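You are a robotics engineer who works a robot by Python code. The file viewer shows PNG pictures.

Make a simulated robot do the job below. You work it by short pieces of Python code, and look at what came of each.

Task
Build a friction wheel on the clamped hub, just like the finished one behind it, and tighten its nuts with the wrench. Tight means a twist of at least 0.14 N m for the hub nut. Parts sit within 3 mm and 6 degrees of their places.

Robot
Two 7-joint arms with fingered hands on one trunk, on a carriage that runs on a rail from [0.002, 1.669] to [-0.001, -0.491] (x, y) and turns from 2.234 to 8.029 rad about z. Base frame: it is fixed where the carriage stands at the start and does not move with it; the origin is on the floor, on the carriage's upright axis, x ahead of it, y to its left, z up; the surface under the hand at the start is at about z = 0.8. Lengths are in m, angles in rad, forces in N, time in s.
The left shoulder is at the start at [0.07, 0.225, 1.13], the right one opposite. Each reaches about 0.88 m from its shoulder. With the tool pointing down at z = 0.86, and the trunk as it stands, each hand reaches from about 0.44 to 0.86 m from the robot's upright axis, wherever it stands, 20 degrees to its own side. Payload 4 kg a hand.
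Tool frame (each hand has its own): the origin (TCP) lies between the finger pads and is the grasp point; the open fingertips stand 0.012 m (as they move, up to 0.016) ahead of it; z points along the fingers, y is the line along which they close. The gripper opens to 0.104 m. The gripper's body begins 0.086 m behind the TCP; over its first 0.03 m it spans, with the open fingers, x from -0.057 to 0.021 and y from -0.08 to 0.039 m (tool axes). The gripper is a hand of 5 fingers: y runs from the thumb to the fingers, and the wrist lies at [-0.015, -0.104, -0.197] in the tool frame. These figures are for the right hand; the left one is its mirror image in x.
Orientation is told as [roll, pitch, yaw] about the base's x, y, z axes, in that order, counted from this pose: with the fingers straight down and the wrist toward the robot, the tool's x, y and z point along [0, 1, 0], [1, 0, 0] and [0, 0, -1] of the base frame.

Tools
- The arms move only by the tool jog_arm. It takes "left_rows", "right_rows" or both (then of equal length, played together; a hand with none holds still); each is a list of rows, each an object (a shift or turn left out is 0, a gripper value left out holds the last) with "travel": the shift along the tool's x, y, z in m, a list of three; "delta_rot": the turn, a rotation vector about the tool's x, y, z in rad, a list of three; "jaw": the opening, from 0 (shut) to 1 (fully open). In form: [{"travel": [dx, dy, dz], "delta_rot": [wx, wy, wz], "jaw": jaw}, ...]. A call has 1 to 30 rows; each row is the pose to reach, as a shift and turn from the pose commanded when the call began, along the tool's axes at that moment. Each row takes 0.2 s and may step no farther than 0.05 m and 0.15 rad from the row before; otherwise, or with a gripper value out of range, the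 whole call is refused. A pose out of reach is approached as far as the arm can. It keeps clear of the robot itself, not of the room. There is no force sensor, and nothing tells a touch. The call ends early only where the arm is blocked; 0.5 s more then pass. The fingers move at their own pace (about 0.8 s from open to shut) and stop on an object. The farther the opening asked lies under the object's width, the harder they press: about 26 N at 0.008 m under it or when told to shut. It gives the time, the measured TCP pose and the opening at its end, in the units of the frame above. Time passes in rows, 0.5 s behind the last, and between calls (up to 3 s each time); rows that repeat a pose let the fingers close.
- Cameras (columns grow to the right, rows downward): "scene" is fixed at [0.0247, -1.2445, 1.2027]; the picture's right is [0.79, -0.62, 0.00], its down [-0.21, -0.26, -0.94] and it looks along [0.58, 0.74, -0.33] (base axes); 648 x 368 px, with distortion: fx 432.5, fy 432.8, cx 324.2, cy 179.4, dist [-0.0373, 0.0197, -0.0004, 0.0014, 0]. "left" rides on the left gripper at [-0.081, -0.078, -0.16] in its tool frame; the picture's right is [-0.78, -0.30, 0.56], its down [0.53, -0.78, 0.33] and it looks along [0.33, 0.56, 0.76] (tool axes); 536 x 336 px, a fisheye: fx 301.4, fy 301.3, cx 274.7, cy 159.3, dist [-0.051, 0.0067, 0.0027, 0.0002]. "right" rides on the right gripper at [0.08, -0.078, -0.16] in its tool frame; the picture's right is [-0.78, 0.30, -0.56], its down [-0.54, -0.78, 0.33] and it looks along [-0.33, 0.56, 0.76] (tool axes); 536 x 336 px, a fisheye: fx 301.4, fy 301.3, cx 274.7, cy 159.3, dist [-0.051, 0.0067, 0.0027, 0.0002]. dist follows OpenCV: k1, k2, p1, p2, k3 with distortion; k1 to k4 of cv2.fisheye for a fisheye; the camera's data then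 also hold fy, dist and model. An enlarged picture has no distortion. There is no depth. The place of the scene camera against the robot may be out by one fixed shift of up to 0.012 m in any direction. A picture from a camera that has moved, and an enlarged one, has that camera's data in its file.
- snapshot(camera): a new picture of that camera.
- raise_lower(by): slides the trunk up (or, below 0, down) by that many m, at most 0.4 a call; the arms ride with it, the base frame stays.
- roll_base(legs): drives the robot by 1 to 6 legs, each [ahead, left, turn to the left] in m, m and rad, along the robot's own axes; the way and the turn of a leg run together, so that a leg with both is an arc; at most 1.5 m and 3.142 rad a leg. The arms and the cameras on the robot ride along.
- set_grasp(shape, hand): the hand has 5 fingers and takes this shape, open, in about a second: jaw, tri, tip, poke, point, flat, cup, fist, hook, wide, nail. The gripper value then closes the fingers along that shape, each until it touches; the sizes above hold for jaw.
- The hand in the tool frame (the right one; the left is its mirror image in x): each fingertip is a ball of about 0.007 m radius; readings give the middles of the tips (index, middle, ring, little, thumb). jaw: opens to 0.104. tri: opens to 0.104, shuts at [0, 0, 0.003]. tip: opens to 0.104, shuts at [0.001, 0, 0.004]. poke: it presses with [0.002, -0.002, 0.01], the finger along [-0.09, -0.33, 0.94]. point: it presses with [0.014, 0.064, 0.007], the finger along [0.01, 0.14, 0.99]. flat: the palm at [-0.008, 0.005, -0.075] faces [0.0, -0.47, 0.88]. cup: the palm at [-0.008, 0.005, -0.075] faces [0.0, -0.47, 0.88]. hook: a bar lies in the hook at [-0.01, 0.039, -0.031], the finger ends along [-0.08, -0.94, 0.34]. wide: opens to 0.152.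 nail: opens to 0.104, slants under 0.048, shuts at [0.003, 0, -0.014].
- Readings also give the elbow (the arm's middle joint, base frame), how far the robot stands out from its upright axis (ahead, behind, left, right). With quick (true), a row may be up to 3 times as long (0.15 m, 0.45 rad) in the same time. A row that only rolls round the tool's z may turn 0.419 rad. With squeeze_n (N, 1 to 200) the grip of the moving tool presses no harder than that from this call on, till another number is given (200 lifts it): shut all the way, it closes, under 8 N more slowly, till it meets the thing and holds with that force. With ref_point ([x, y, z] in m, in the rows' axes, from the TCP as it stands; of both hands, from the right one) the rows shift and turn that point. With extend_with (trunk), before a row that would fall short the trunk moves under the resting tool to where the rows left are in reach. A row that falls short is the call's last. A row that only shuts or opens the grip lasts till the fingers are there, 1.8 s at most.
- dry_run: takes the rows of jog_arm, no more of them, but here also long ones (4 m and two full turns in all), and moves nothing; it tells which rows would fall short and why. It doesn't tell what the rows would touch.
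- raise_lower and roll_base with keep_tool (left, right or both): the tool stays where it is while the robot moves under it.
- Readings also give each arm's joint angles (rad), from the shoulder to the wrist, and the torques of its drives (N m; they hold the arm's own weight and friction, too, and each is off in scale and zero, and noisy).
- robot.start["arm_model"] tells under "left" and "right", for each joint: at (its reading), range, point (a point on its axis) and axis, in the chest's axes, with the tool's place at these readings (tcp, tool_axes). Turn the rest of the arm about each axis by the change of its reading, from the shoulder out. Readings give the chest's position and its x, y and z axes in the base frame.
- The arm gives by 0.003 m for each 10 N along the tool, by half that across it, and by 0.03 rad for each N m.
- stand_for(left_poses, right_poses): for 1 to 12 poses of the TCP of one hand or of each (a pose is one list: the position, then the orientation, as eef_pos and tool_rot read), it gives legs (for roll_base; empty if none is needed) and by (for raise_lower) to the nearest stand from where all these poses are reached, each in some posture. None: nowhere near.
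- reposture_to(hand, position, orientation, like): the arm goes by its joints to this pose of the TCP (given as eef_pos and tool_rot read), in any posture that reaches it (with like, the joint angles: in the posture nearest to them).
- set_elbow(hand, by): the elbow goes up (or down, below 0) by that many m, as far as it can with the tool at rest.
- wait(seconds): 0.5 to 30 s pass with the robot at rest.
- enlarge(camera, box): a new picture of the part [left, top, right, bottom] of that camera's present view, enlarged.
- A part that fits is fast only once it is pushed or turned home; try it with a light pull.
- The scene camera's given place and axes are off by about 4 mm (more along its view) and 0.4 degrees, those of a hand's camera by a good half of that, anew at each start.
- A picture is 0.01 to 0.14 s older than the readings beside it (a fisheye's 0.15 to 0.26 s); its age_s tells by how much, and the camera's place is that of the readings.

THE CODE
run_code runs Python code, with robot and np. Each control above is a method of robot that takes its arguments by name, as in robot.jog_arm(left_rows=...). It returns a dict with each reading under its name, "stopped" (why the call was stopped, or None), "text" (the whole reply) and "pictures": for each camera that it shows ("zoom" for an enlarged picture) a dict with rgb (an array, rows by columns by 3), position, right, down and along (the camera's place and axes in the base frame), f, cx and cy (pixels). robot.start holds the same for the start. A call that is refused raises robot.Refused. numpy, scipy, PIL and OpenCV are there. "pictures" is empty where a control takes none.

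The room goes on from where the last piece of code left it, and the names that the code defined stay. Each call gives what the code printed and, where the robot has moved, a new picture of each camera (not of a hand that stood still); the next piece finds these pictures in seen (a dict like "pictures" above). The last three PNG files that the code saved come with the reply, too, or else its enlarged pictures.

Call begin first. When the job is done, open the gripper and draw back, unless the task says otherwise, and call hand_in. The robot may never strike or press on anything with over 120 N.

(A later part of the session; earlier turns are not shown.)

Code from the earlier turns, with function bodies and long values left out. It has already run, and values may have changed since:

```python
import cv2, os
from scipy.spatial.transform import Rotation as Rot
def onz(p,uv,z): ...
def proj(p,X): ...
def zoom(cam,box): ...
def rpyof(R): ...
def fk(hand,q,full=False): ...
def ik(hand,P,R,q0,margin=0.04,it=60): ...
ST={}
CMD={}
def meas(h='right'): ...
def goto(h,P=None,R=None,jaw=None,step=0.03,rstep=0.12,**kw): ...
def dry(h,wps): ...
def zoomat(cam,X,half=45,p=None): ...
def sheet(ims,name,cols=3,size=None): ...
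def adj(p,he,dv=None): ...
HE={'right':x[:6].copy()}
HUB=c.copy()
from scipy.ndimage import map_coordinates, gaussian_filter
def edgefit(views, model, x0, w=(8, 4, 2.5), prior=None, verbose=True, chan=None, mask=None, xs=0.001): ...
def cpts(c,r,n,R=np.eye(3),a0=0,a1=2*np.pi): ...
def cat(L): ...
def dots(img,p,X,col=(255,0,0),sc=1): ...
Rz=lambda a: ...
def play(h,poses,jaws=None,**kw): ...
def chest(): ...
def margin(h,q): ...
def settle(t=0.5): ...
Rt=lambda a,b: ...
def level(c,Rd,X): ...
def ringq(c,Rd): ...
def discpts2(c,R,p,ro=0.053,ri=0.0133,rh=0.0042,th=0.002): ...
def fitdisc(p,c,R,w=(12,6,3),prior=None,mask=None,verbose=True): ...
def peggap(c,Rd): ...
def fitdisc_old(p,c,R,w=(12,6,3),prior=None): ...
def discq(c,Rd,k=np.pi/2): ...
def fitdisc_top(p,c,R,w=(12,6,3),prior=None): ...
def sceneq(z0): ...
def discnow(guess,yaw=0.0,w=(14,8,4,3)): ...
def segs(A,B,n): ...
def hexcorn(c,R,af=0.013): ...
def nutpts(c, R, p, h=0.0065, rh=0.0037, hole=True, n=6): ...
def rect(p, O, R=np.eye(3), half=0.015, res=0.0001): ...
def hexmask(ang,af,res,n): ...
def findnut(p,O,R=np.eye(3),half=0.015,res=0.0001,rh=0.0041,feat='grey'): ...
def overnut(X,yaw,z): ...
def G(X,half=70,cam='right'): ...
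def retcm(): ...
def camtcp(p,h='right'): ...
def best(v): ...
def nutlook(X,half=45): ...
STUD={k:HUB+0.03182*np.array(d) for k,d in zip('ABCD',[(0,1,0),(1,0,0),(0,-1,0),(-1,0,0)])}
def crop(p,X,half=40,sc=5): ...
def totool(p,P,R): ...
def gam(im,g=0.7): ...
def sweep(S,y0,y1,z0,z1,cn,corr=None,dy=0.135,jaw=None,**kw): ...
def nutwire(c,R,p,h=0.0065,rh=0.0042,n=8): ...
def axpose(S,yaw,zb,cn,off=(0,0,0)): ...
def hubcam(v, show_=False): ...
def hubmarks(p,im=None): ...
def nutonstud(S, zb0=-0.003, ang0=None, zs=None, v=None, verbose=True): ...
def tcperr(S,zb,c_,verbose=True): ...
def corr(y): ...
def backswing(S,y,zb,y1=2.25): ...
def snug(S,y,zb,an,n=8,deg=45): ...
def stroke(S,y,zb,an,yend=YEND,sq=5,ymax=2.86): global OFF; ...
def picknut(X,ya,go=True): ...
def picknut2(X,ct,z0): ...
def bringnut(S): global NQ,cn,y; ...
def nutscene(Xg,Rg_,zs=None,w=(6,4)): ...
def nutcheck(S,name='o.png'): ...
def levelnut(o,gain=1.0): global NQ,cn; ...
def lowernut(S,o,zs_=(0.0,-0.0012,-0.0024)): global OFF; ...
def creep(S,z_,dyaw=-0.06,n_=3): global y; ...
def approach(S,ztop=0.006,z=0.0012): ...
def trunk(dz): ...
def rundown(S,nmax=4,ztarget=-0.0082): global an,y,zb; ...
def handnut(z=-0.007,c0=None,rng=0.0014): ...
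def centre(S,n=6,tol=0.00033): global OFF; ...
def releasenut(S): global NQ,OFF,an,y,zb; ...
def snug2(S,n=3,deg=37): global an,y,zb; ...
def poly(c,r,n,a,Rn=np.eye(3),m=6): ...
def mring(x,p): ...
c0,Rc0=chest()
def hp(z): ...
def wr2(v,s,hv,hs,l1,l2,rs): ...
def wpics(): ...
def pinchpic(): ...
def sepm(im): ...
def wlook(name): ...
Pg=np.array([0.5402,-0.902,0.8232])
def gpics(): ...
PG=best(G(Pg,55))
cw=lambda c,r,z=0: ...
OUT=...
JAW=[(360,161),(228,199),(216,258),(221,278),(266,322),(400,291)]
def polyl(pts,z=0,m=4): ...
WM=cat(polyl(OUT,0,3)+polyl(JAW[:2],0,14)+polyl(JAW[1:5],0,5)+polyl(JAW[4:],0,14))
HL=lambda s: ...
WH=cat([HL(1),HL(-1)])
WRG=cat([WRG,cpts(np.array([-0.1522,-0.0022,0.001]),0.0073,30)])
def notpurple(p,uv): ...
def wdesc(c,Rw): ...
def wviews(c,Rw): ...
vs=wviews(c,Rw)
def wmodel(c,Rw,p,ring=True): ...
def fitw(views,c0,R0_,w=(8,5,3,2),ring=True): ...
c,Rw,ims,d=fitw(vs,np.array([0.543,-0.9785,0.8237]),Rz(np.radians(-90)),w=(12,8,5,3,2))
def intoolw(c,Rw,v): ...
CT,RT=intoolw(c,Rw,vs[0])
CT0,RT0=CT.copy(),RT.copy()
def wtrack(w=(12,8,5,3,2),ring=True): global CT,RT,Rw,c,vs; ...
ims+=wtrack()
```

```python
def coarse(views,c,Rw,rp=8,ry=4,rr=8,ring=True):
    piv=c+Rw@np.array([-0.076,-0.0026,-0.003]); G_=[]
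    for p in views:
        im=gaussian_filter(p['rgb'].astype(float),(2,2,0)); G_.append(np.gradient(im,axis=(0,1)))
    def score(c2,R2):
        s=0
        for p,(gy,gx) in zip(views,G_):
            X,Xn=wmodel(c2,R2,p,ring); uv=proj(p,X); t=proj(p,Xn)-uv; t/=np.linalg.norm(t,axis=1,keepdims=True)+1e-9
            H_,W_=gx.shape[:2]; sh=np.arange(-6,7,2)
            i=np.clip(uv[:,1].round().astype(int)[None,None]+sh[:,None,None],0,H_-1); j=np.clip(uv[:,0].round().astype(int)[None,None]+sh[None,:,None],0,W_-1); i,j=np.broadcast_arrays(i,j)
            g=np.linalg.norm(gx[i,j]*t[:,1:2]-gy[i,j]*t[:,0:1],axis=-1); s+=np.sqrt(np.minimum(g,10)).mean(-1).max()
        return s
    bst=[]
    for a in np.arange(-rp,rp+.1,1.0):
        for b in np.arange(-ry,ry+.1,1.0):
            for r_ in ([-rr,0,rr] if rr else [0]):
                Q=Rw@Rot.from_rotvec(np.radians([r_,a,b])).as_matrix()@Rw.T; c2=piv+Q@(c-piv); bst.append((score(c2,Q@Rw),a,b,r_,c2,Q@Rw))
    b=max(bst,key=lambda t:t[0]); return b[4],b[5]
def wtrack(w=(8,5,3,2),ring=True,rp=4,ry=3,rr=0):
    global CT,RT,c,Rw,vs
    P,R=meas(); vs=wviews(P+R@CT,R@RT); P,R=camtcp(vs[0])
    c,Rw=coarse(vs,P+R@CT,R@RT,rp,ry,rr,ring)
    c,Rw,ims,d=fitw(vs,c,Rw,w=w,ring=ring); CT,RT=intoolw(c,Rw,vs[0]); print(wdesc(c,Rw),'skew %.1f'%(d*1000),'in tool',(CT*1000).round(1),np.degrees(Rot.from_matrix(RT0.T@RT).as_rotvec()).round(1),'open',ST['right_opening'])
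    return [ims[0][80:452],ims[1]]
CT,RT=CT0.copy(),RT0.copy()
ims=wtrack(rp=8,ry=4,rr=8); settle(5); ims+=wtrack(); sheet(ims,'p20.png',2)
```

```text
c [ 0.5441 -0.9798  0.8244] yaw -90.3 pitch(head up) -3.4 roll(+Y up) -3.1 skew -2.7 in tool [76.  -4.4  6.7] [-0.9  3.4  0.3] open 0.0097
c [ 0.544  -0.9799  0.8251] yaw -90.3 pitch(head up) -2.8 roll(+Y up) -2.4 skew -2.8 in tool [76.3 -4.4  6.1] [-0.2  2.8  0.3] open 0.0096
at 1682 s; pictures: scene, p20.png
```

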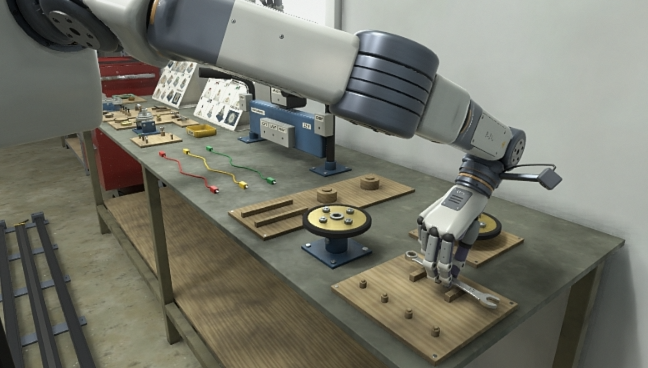

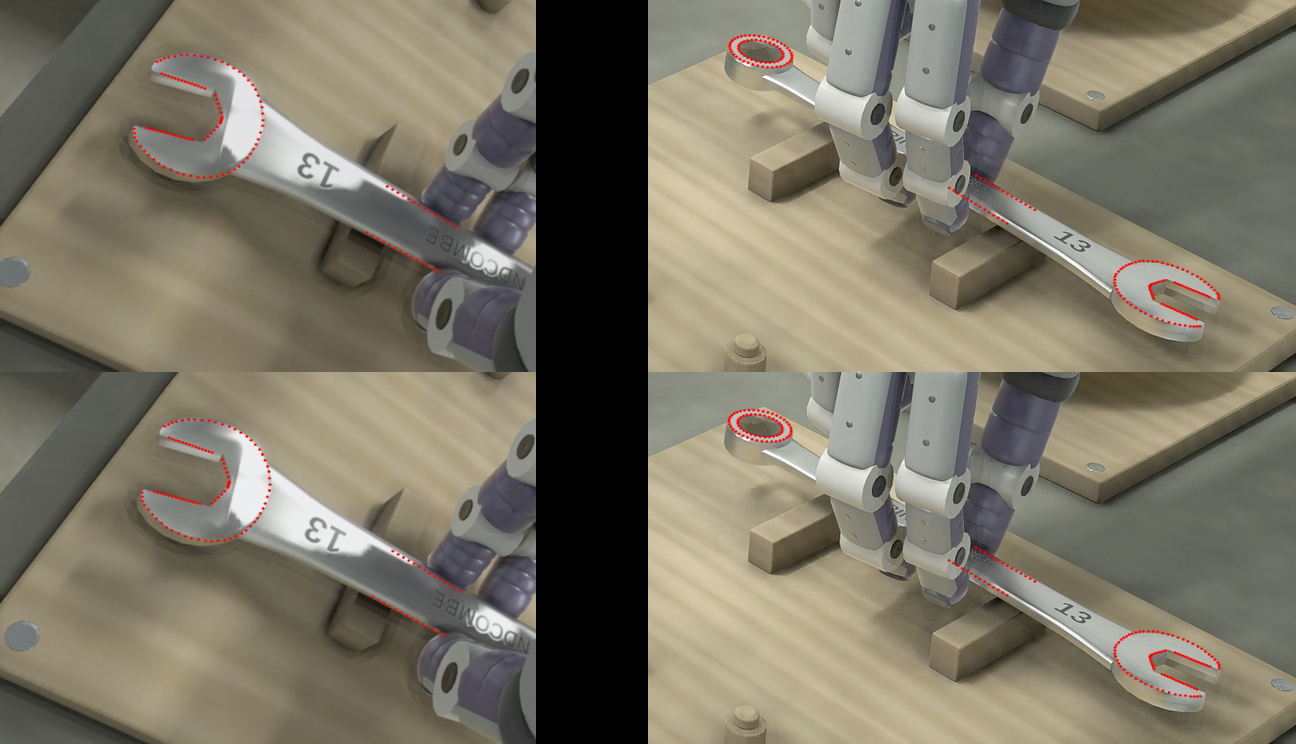

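```python
JA=np.radians(14.5); ZW=0.877-0.0087+0.0018+0.0057
def wpose(S,phi,back=0.0,dz=0.0,lat=0.0,CT_=None,RT_=None,off=(0,0,0)):
    CT_=CT0 if CT_ is None else CT_; RT_=RT0 if RT_ is None else RT_
    R=Rz(phi)@RT_.T; ja=np.array([np.cos(phi+JA),np.sin(phi+JA),0]); jl=np.array([-ja[1],ja[0],0])
    return np.array([S[0],S[1],ZW+dz])-ja*back+jl*lat+np.array(off)-R@CT_,R
RT0=Rot.from_rotvec(RT0@np.radians([2.2,0,0])).as_matrix()@RT0
print(np.degrees(rpyof(wpose(STUD['C'],np.pi/2)[1])))
def reach(poses,ch,q0):
    c_,Rc=ch; q=np.array(q0); out=[]
    for P,R in poses:
        q,ok=ik('right',Rc.T@(P-c_),Rc.T@R,q,margin=0.08,it=100); out.append('%.2f'%margin('right',q).min() if ok else 'X')
    return out
for nm,ch in (('here',chest()),('back',(np.array([0,-0.29,1.228]),Rc0)),('mid',(np.array([0,-0.40,1.228]),Rc0))):
    for k,ps in (('A',(157,130,100)),('B',(157,97,60,30)),('C',(37,0,-40,-60)),('D',(-22,-60,-82,-120,-140))):
        q0=[1.0,1.1,-1.2,1.3,1.5,-1.5,np.clip(0.4-np.radians(ps[0])*1.05,-2.8,2.8)]
        print(nm,k,ps,reach([wpose(STUD[k],np.radians(p+90)) for p in ps],ch,q0))
```

```text
[ 0.2662 -3.2958  0.4144]
here A (157, 130, 100) ['0.34', '0.58', '0.83']
here B (157, 97, 60, 30) ['0.27', '0.78', '0.79', '0.53']
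here C (37, 0, -40, -60) ['0.55', '0.25', 'X', 'X']
here D (-22, -60, -82, -120, -140) ['X', 'X', 'X', 'X', 'X']
back A (157, 130, 100) ['0.08', '0.22', '0.47']
back B (157, 97, 60, 30) ['0.08', '0.43', '0.73', '0.91']
back C (37, 0, -40, -60) ['0.84', '0.78', '0.47', '0.40']
back D (-22, -60, -82, -120, -140) ['0.43', '0.27', '0.16', 'X', 'X']
mid A (157, 130, 100) ['0.11', '0.29', '0.57']
mid B (157, 97, 60, 30) ['0.08', '0.55', '1.01', '0.85']
mid C (37, 0, -40, -60) ['0.88', '0.53', '0.30', '0.21']
mid D (-22, -60, -82, -120, -140) ['0.24', '0.13', '0.09', 'X', 'X']
at 1682 s; pictures: none, as the robot has not moved
```

```python
S=STUD['B']; AN={'A':49.0,'B':53.5,'C':54.0,'D':50.3}
phi=np.radians(AN['B']+90-14.5+60); print(np.degrees(phi)-90)
goto('right',np.r_[CMD['right'][0][:2],0.92],step=0.012)
P1,R1=wpose(S,phi,0.018,0.045); print(dry('right',[(P1,R1),wpose(S,phi,0.018,0.0),wpose(S,phi-1.1,0.0,0.0)]).split('\n')[0])
goto('right',P1,R1,step=0.015,rstep=0.08); goto('right',*wpose(S,phi,0.018,0.014),step=0.008); settle()
ims=wtrack(ring=False); v=G(HUB,110); vh=hubcam(v); print(vh['shift']); sheet(ims+[hubmarks(vh)],'p21.png',3)
```

```text
99.0
every row is in reach
c [ 0.5339 -0.6828  0.8851] yaw -173.0 pitch(head up) -5.6 roll(+Y up) -2.6 skew -1.4 in tool [76.5 -2.7  6.9] [-2.4  5.5 -2.1] open 0.0097
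[ 0.0009 -0.0021  0.0003]
at 1690 s; pictures: scene, right, p21.png
```

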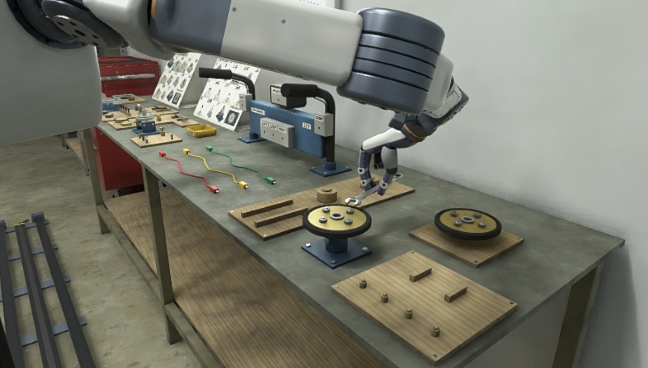

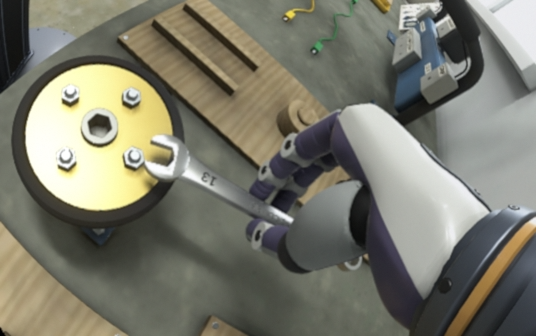

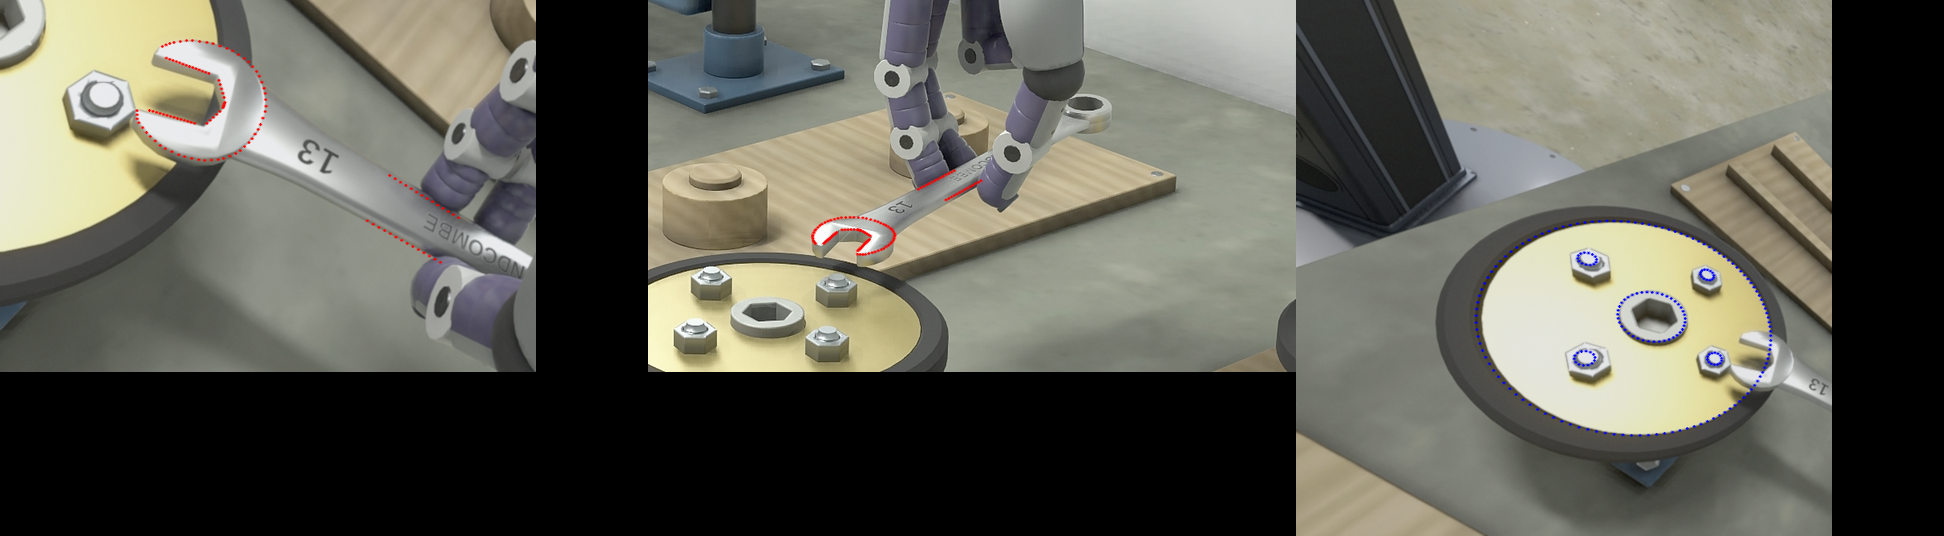

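```python
def nutfit(v,S,an,w=(10,6,3,2),mask=None):
    def m(x,p):
        c_=S+[x[0],x[1],0]; C=hexcorn(c_+[0,0,-0.0023],Rz(x[2]),0.0128)
        return cat([segs(C[i],C[(i+1)%6],10) for i in range(6)]+[cpts(c_,0.003,40)])
    im=gaussian_filter(v['rgb'].astype(float),(1.5,1.5,0)); gy,gx=np.gradient(im,axis=(0,1)); bst=[]; sh=np.arange(-36,37,2)
    for a_ in an+np.radians(np.arange(-6,6.1,3)):
        X,Xn=m([0,0,a_],v); uv=proj(v,X); t=proj(v,Xn)-uv; t/=np.linalg.norm(t,axis=1,keepdims=True)
        i=np.clip(uv[:,1].round().astype(int)[None,None]+sh[:,None,None],0,535); j=np.clip(uv[:,0].round().astype(int)[None,None]+sh[None,:,None],0,535); i,j=np.broadcast_arrays(i,j)
        g=np.linalg.norm(gx[i,j]*t[:,1:2]-gy[i,j]*t[:,0:1],axis=-1); s_=np.sqrt(np.minimum(g,10)).mean(-1); k=np.unravel_index(s_.argmax(),s_.shape); bst.append((s_.max(),a_,sh[k[0]],sh[k[1]]))
    _,a_,di,dj=max(bst); X=onz(v,proj(v,S)[0]+[dj,di],S[2]); X=np.array(X).reshape(-1)
    x=edgefit([v],m,[X[0]-S[0],X[1]-S[1],a_],w=(4,3,2),verbose=False,xs=[1e-3,1e-3,0.1])
    return np.array([x[0],x[1],0]),x[2],m(x,v)[0]
def jawcheck(S,an,ring=True,rp=3,ry=3,name=None,verbose=True):
    global CT,RT,c,Rw,vs
    P,R=meas(); vn=G(S,45); sh,a_,pts=nutfit(vn,S,an)
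    vs=wviews(P+R@CT,R@RT); vs[0]=dict(vs[0]); vs[0]['position']=vs[0]['position']-sh; vn=dict(vn); vn['position']=vn['position']-sh
    P,R=camtcp(vs[0]); c,Rw=coarse(vs,P+R@CT,R@RT,rp,ry,0,ring)
    c,Rw,ims,d=fitw(vs,c,Rw,w=(8,5,3,2),ring=ring); CT,RT=intoolw(c,Rw,vs[0])
    # refine the head alone in the close picture, keeping its height and tilt
    m=lambda x,p:(lambda c2,R2:(c2+WM[0]@R2.T,c2+WM[1]@R2.T))(c+[x[0],x[1],0],Rz(x[2])@Rw)
    x=edgefit([vn],m,[0,0,0],w=(5,3,2),verbose=False,xs=[1e-3,1e-3,0.05],prior=lambda x:[x[2]/0.005]); c2=c+[x[0],x[1],0]
    ph=np.arctan2(Rw[1,0],Rw[0,0]); ja=np.array([np.cos(ph+JA),np.sin(ph+JA),0]); jl=np.array([-ja[1],ja[0],0])
    da=(np.degrees(ph+JA-a_)-90+30)%60-30
    o=dict(back=-(c2-S)@ja,lat=(c2-S)@jl,z=c2[2]-ZW,da=da,an=a_,ph=ph,pitch=np.degrees(np.arcsin(Rw[2,0])),roll=np.degrees(np.arcsin(Rw[2,1])),sh=sh,P=P,R=R)
    if verbose: print('back %.2f lat %.2f z %.2f | jaw-nut %.1f nut %.1f phi %.1f pitch %.1f roll %.1f skew %.1f'%(o['back']*1e3,o['lat']*1e3,o['z']*1e3,da,np.degrees(a_)%60,np.degrees(ph),o['pitch'],o['roll'],d*1e3),'CT',(CT*1000).round(1),'open',ST['right_opening'])
    o['ims']=[dots(dots(gam(vn['rgb']),vn,m(x,vn)[0]),vn,pts-sh,(0,0,255)),ims[0],ims[1]]
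    if name: sheet(o['ims'],name,3)
    return o
an=np.radians(AN['B']); WOFF=np.array([0.0009,-0.0015,0.0])
goto('right',*wpose(S,phi,0.019,0.007,off=WOFF),step=0.003); settle(); o=jawcheck(S,an,name='p22.png')
```

```text
back 18.70 lat 0.73 z 2.04 | jaw-nut -0.3 nut 53.6 phi -171.2 pitch -5.2 roll -5.5 skew -0.5 CT [75.9 -4.3  8.7] open 0.0084
at 1692 s; pictures: scene, right, p22.png
```

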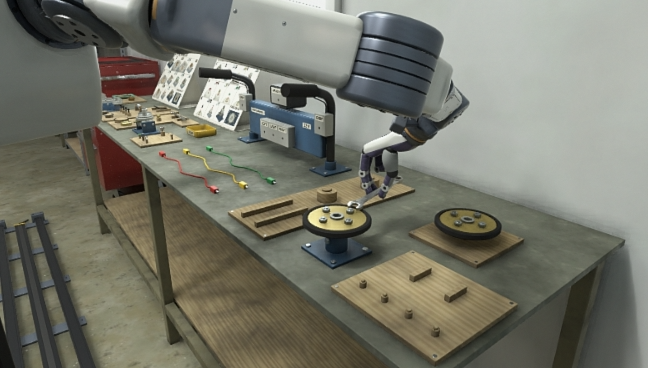

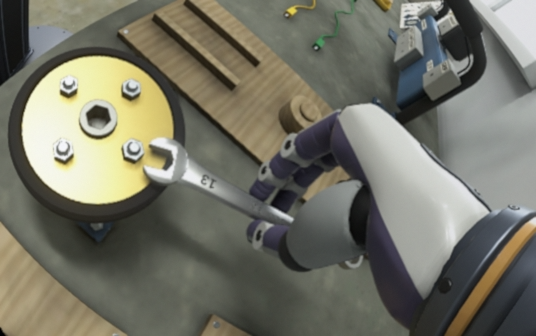

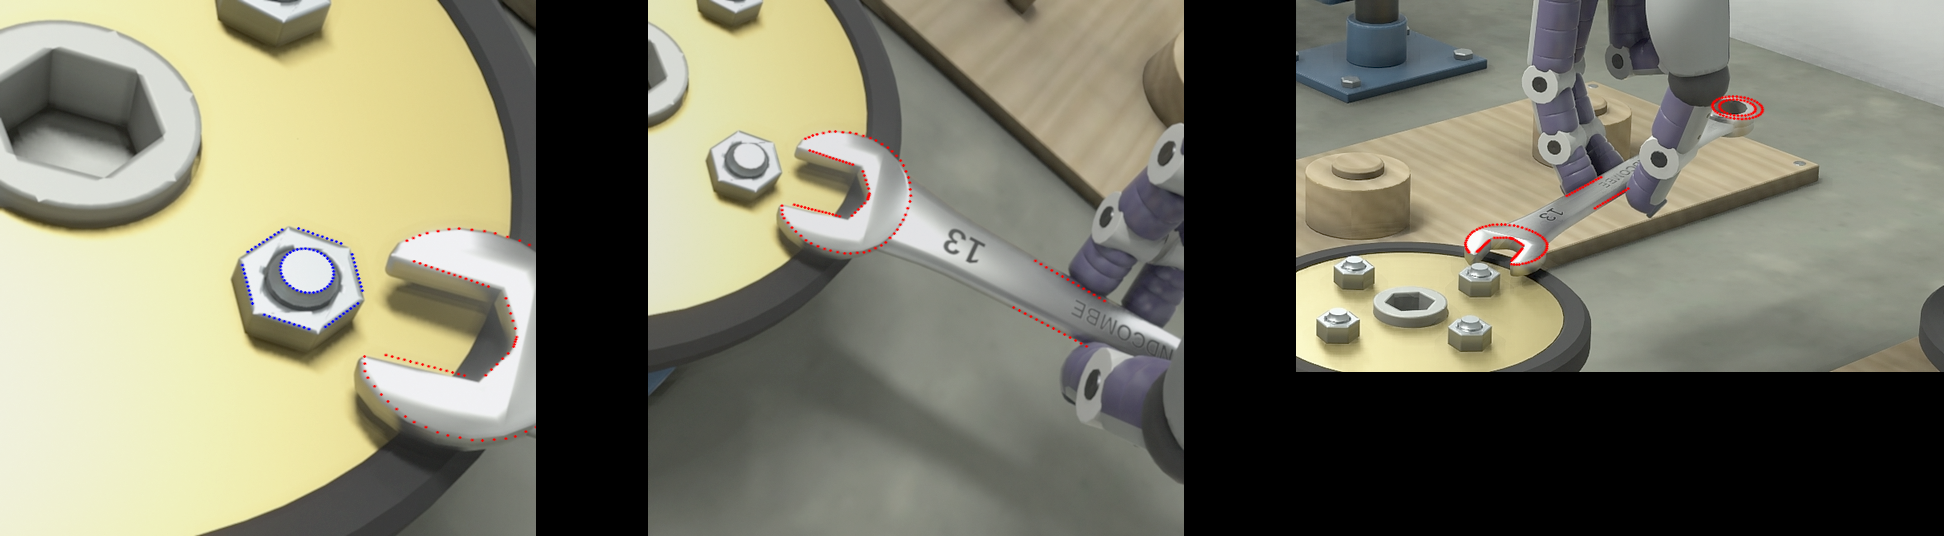

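```python
goto('right',*wpose(S,phi,0.019,0.001,off=WOFF),step=0.002); settle(); o=jawcheck(S,an,rp=6,name='p23.png')
```

```text
back 18.14 lat 0.53 z -0.32 | jaw-nut 0.1 nut 53.6 phi -170.8 pitch -2.2 roll -4.2 skew -0.2 CT [76.1 -4.5  4.2] open 0.0084
at 1693 s; pictures: scene, right, p23.png
```

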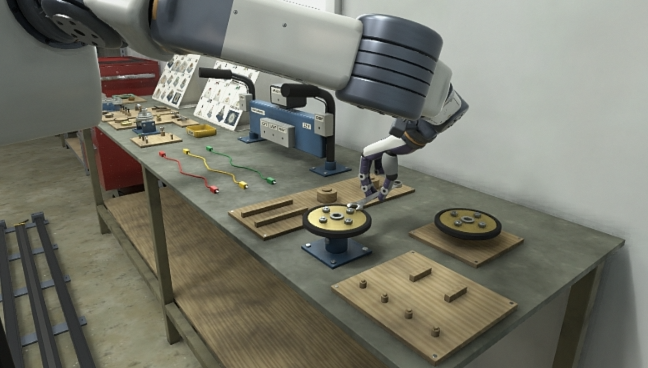

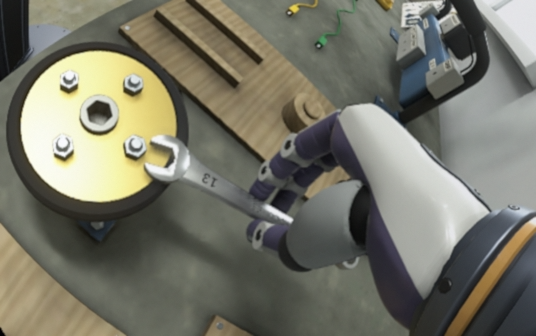

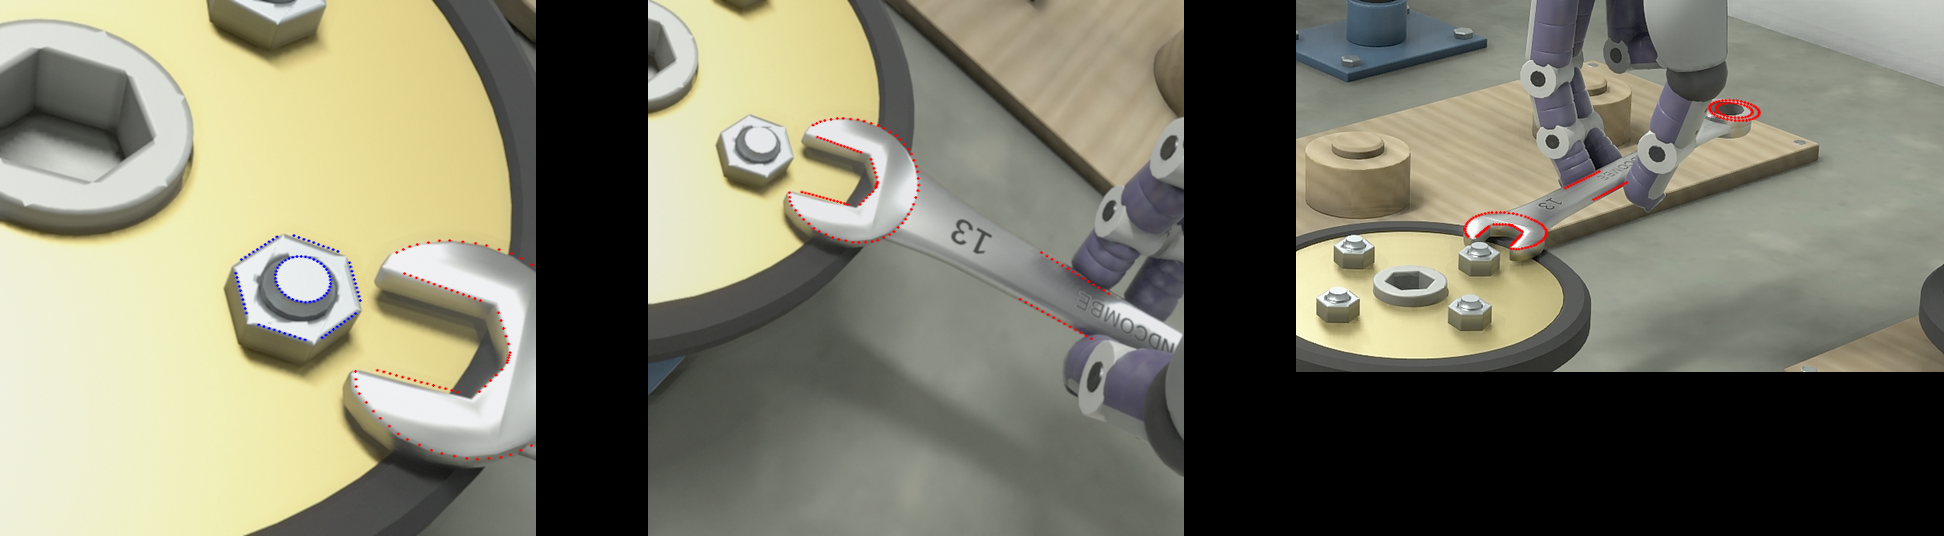

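```python
LAT=-0.001
goto('right',*wpose(S,phi,0.0155,0.0,LAT,off=WOFF),step=0.0015); settle(); o=jawcheck(S,an,name='p24.png')
```

```text
back 14.91 lat -0.48 z -0.47 | jaw-nut 0.8 nut 52.8 phi -170.9 pitch -2.0 roll -3.8 skew -0.4 CT [76.1 -5.1  2.7] open 0.0084
at 1695 s; pictures: scene, right, p24.png
```

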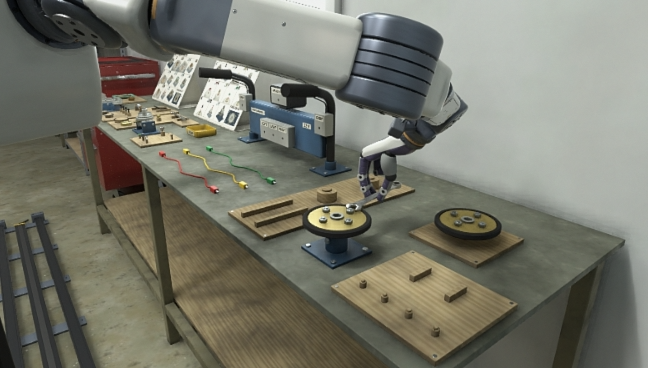

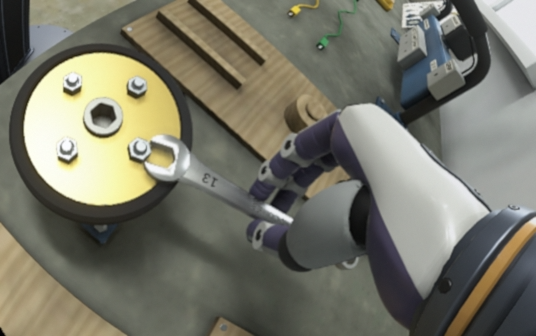

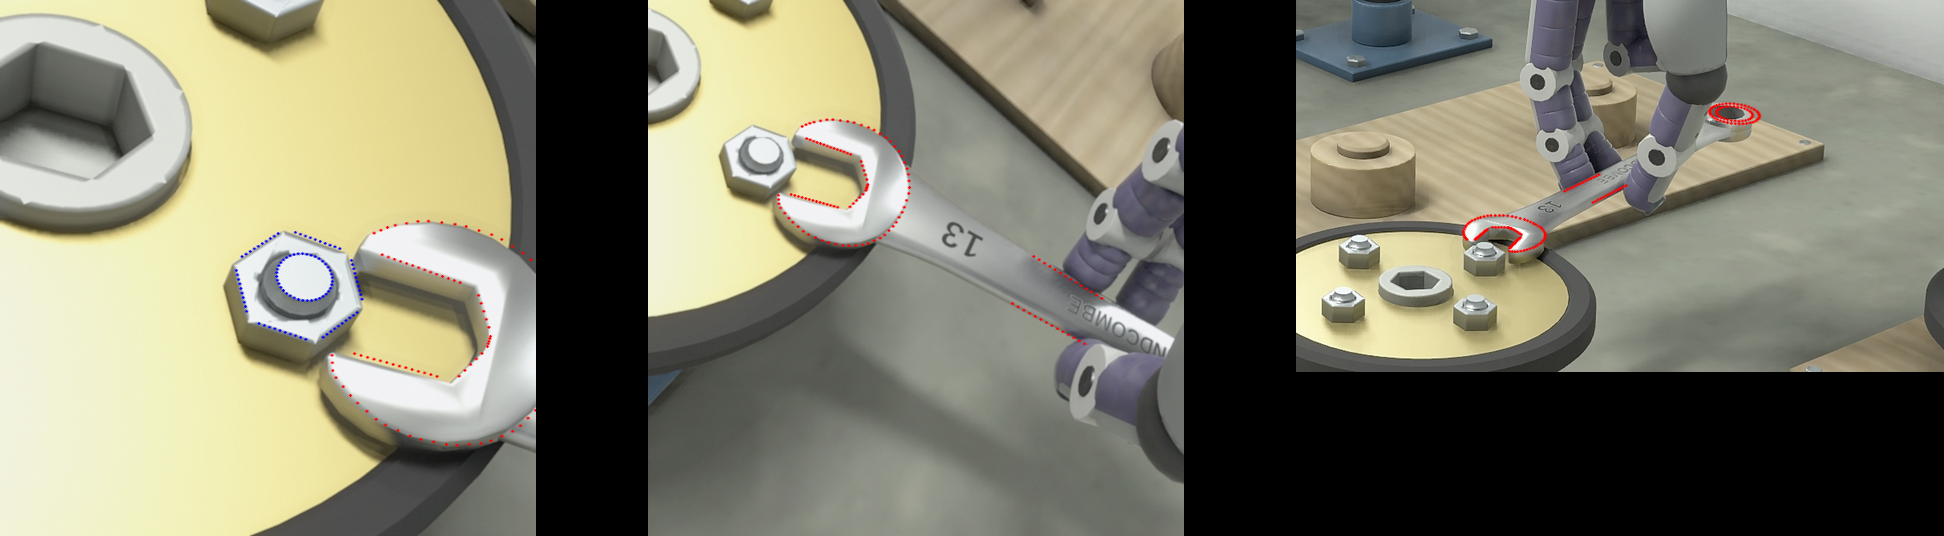

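```python
goto('right',*wpose(S,phi,0.009,0.0,LAT,off=WOFF),step=0.0013); settle(); o=jawcheck(S,an,name='p25.png')
if o['back']<0.0102:
    goto('right',*wpose(S,phi,0.001,0.0,LAT,off=WOFF),step=0.0016); settle(); o=jawcheck(S,an,name='p26.png')
```

```text
back 8.66 lat -0.55 z -1.03 | jaw-nut -0.3 nut 53.8 phi -171.0 pitch -2.3 roll -2.1 skew -0.3 CT [76.  -3.8  4.8] open 0.0079
back 1.04 lat -0.28 z -1.98 | jaw-nut -0.9 nut 54.3 phi -171.1 pitch -2.2 roll -1.4 skew -0.1 CT [75.9 -3.4  4.6] open 0.0079
at 1699 s; pictures: scene, right, p25.png, p26.png
```

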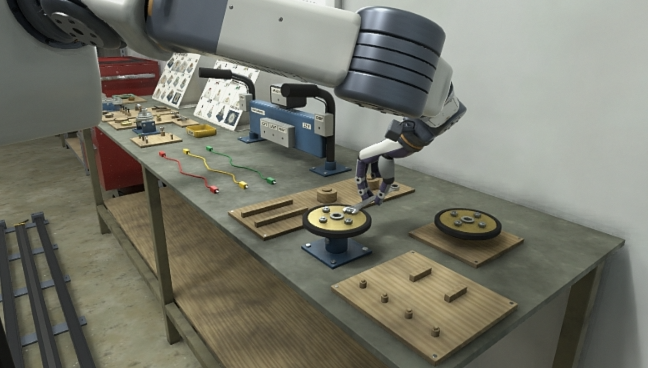

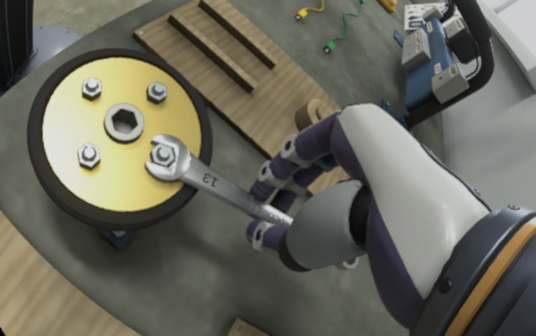

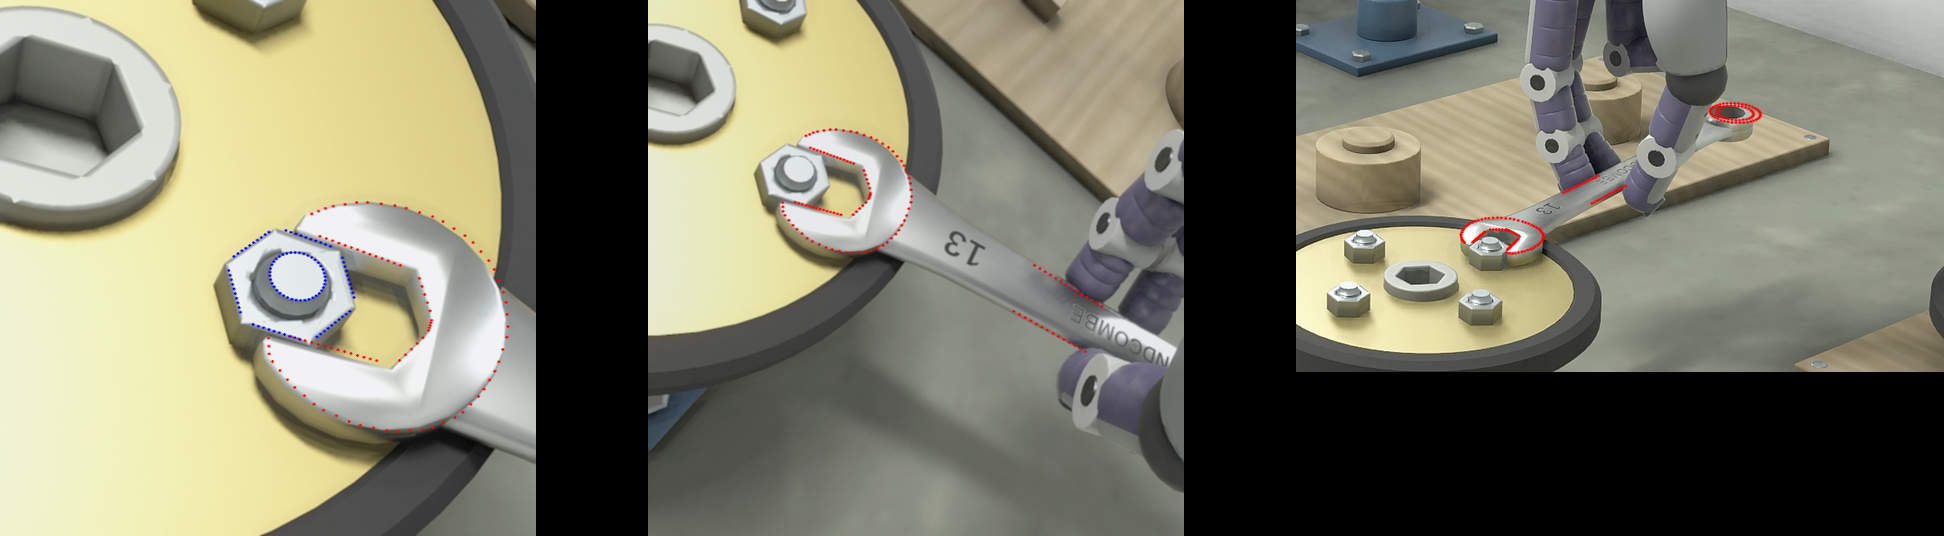

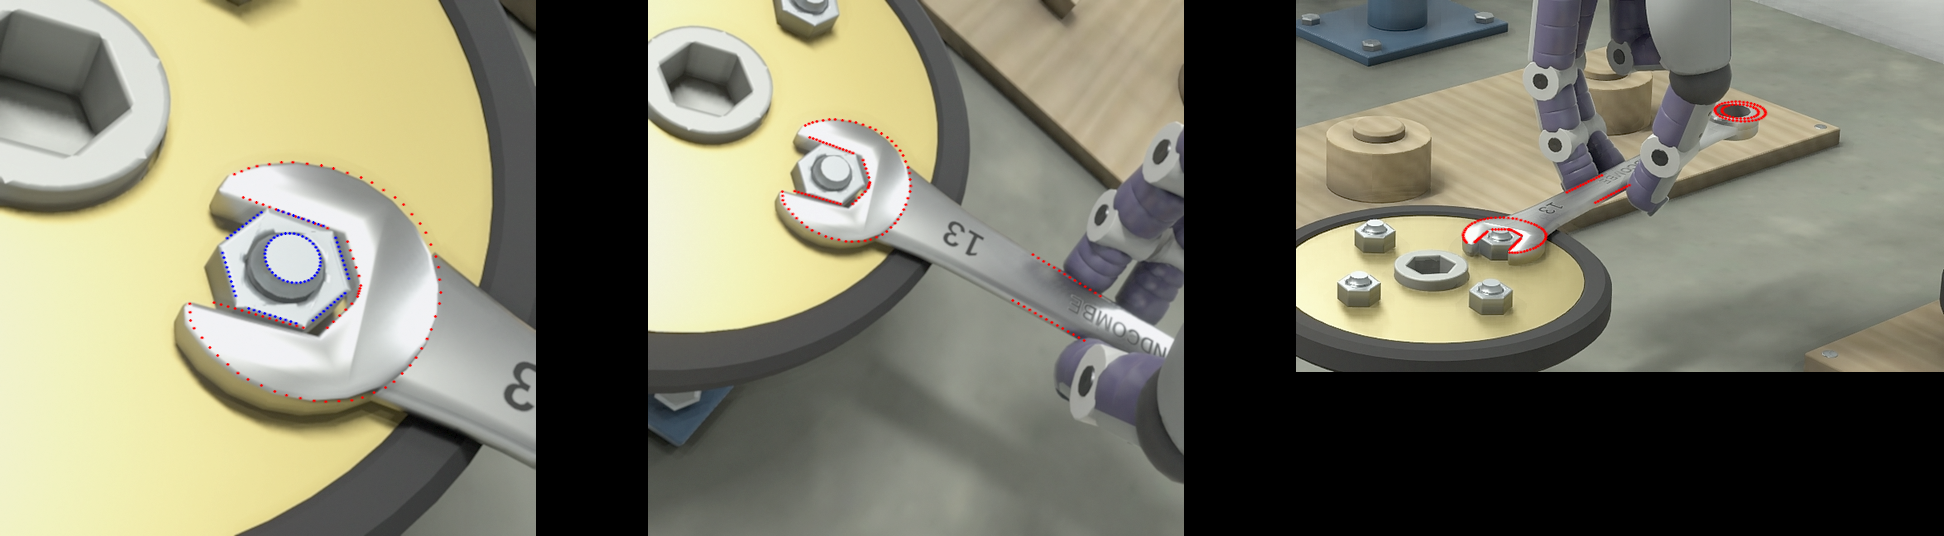

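```python
def torq(n=6):
    T=[]; 
    for i in range(n): T.append(settle()['right_joint torques'])
    return np.mean(T,0),np.array(ST['right_joint angles'])
def jac(q):
    c_,Rc=chest(); p,r,pts,ax=fk('right',q,True); J=np.vstack([np.cross(ax,p-pts).T,ax.T]); return np.vstack([r.T@J[:3],r.T@J[3:]])  # tool axes
REC=[]
def wrec(S,an,tag,name=None):
    tau,q=torq(); o=jawcheck(S,an,rp=1,ry=3,verbose=False,name=name); g=CT+RT@np.array([-0.076,-0.0026,-0.003]); yw=np.degrees(Rot.from_matrix(RT0.T@RT).as_rotvec())
    o.update(tau=tau,q=q,g=g,yw=yw,tag=tag,phic=phi,tips=np.array(ST['right_fingertips'])[[0,1,4]],J=jac(q)); REC.append(o)
    print('%s cmd %.1f wr %.1f nut %.1f da %.1f back %.1f z %.1f | grip'%(tag,np.degrees(phi)%360,np.degrees(o['ph'])%360,np.degrees(o['an'])%60,o['da'],o['back']*1e3,o['z']*1e3),(g*1000).round(2),'rot',yw.round(1),'tau',tau.round(2),'tipsy',(o['tips'][:,1]*1000).round(1))
    return o
def wturn(S,d,back=0.0005):
    global phi
    n=max(1,int(np.ceil(abs(d)/2.0))); ps=[wpose(S,phi+np.radians(d)*k/n,back,0.0,LAT,off=WOFF) for k in range(1,n+1)]; phi+=np.radians(d); play('right',ps); settle()
o=wrec(S,an,'B'); ims=[o['ims'][0]]
for k in range(4):
    wturn(S,-4); o=wrec(S,o['an']-np.radians(2),'B'); ims.append(o['ims'][0])
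    if abs(o['yw'][0])>10 or o['back']>0.003 or abs(o['g'][1]-REC[0]['g'][1])>0.002: break
sheet(ims[1:]+o['ims'][1:],'p27.png',3)
```

```text
B cmd 189.0 wr 190.3 nut 54.6 da 0.2 back 1.1 z -2.0 | grip [-0.12  0.1   4.81] rot [-1.   1.9  1.2] tau [10.47  8.68  6.18  0.62  0.92 -0.07 -0.03] tipsy [ 12.4  11.8 -13.3]
B cmd 185.0 wr 186.9 nut 53.7 da -2.3 back 0.6 z -1.9 | grip [-0.4  -0.34  4.13] rot [-1.2  1.9  1.8] tau [ 9.81  9.15  5.89  0.82  0.9  -0.27  0.01] tipsy [ 11.   11.8 -13.3]
B cmd 181.0 wr 182.4 nut 48.5 da -1.6 back 0.6 z -1.9 | grip [-0.35  0.61  5.58] rot [-0.6  2.   1.2] tau [ 9.43  9.97  5.85  0.33  0.69 -0.22 -0.04] tipsy [ 12.9  11.7 -13.3]
B cmd 177.0 wr 178.3 nut 44.1 da -1.3 back 0.6 z -1.8 | grip [-0.47  0.15  4.54] rot [-0.5  2.9  1.2] tau [ 8.95  9.99  5.71  0.85  0.82 -0.42  0.04] tipsy [ 12.9  11.2 -13.3]
B cmd 173.0 wr 174.1 nut 39.8 da -1.2 back 0.5 z -1.8 | grip [-0.65  0.35  4.88] rot [-0.8  3.   1. ] tau [ 8.41 10.35  5.55  0.92  0.83 -0.46  0.06] tipsy [ 12.9  11.2 -13.3]
at 1719 s; pictures: scene, right, p27.png
```

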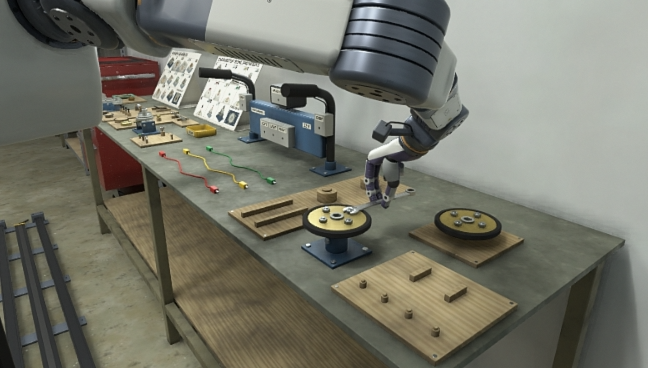

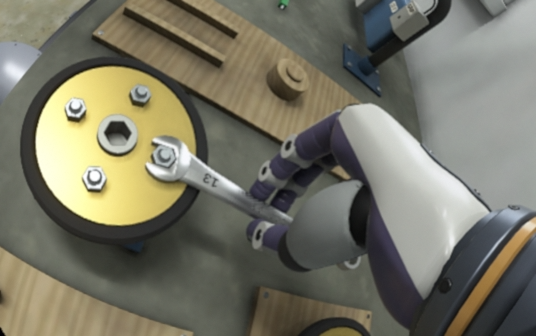

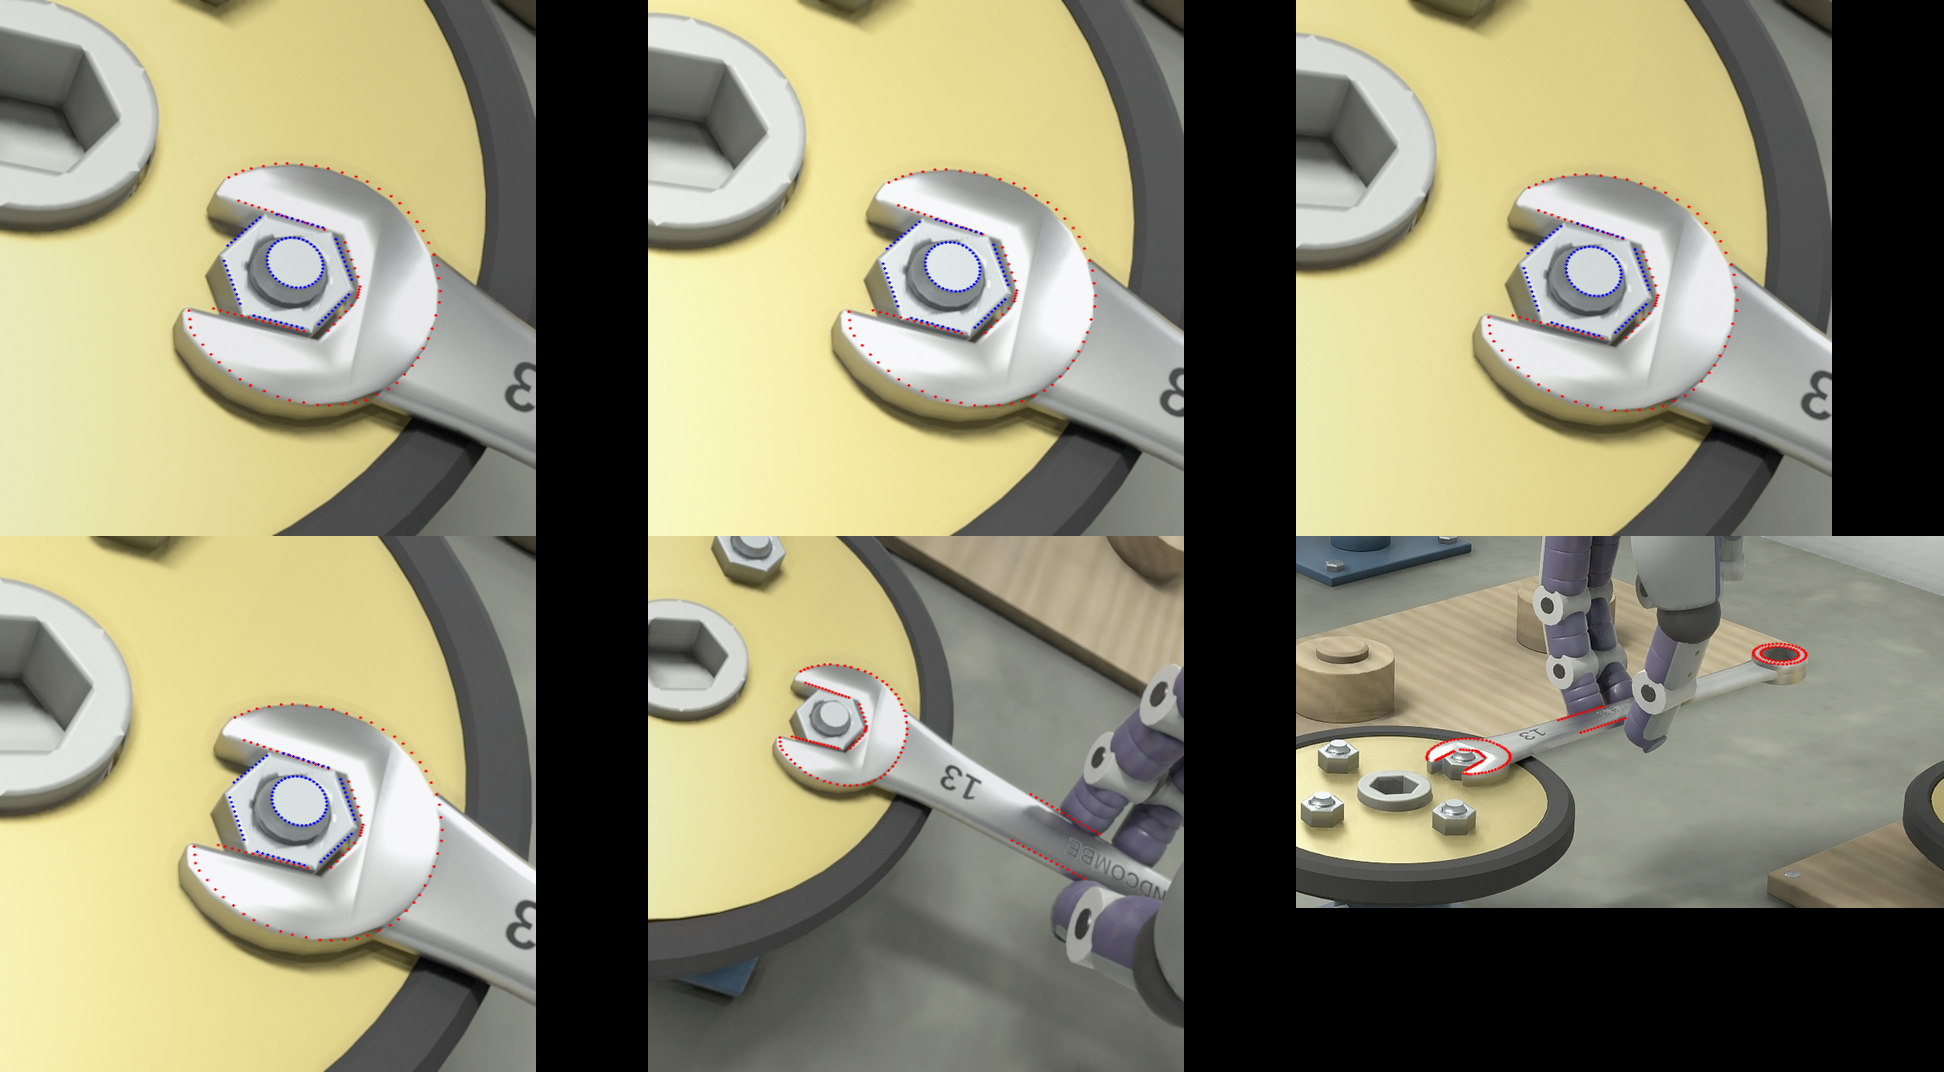

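```python
def grippic():
    p=zoom('right',[225,160,315,250]); return p['rgb']
def imshift(a,b,box):
    l,t,r_,b_=box; f=lambda im:gaussian_filter(im.astype(np.float32).mean(-1),1.2)-gaussian_filter(im.astype(np.float32).mean(-1),6)
    A,B=f(a),f(b); s=cv2.matchTemplate(B[max(t-25,0):b_+25,max(l-25,0):r_+25],A[t:b_,l:r_],cv2.TM_CCOEFF_NORMED); s=cv2.resize(s,None,fx=8,fy=8,interpolation=cv2.INTER_CUBIC); i,j=np.unravel_index(s.argmax(),s.shape)
    return np.array([(j+.5)/8-.5-(l-max(l-25,0)),(i+.5)/8-.5-(t-max(t-25,0))])
GP0=grippic(); REC[-1]['gp']=GP0; ims=[GP0]
for k in range(5):
    wturn(S,-5); o=wrec(S,o['an']-np.radians(4),'B'); o['gp']=grippic(); ims.append(o['gp'])
    if abs(o['yw'][0])>10 or o['back']>0.003 or abs(o['g'][1]-REC[0]['g'][1])>0.002: break
sheet([gam(i) for i in ims],'p28.png',3); sheet(o['ims'],'p29.png',3)
```

```text
B cmd 168.0 wr 169.0 nut 34.2 da -0.6 back 0.6 z -1.9 | grip [-0.56  0.72  5.37] rot [-0.8  2.6  1.1] tau [ 8.22 10.44  5.71  0.74  0.72 -0.31  0.  ] tipsy [ 12.9  11.2 -13.3]
B cmd 163.0 wr 164.3 nut 27.4 da 1.4 back 0.6 z -1.9 | grip [-0.6   1.19  4.9 ] rot [-0.7  2.3  1.3] tau [ 7.73 11.56  5.53  0.19  0.51 -0.2  -0.02] tipsy [ 12.9  11.2 -12.8]
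B cmd 158.0 wr 159.7 nut 23.4 da 0.8 back 0.6 z -1.9 | grip [-0.44  1.12  4.58] rot [-0.7  2.7  2. ] tau [ 7.76 11.45  5.79  0.01  0.46  0.1  -0.05] tipsy [ 12.9  11.2 -12.8]
B cmd 153.0 wr 155.3 nut 26.4 da -6.5 back 0.6 z -1.9 | grip [-0.34  1.2   4.69] rot [-0.8  2.5  2.3] tau [ 7.71 11.81  6.21 -0.26  0.38  0.36 -0.09] tipsy [ 11.7  11.2 -12.8]
B cmd 148.0 wr 149.2 nut 23.1 da -9.4 back 0.6 z -1.9 | grip [-0.18  0.79  5.71] rot [-1.1  2.2  1.3] tau [ 6.96 12.81  5.85 -1.25  0.09  0.43 -0.18] tipsy [ 11.7  11.2 -12.8]
at 1742 s; pictures: scene, right, p28.png, p29.png
```

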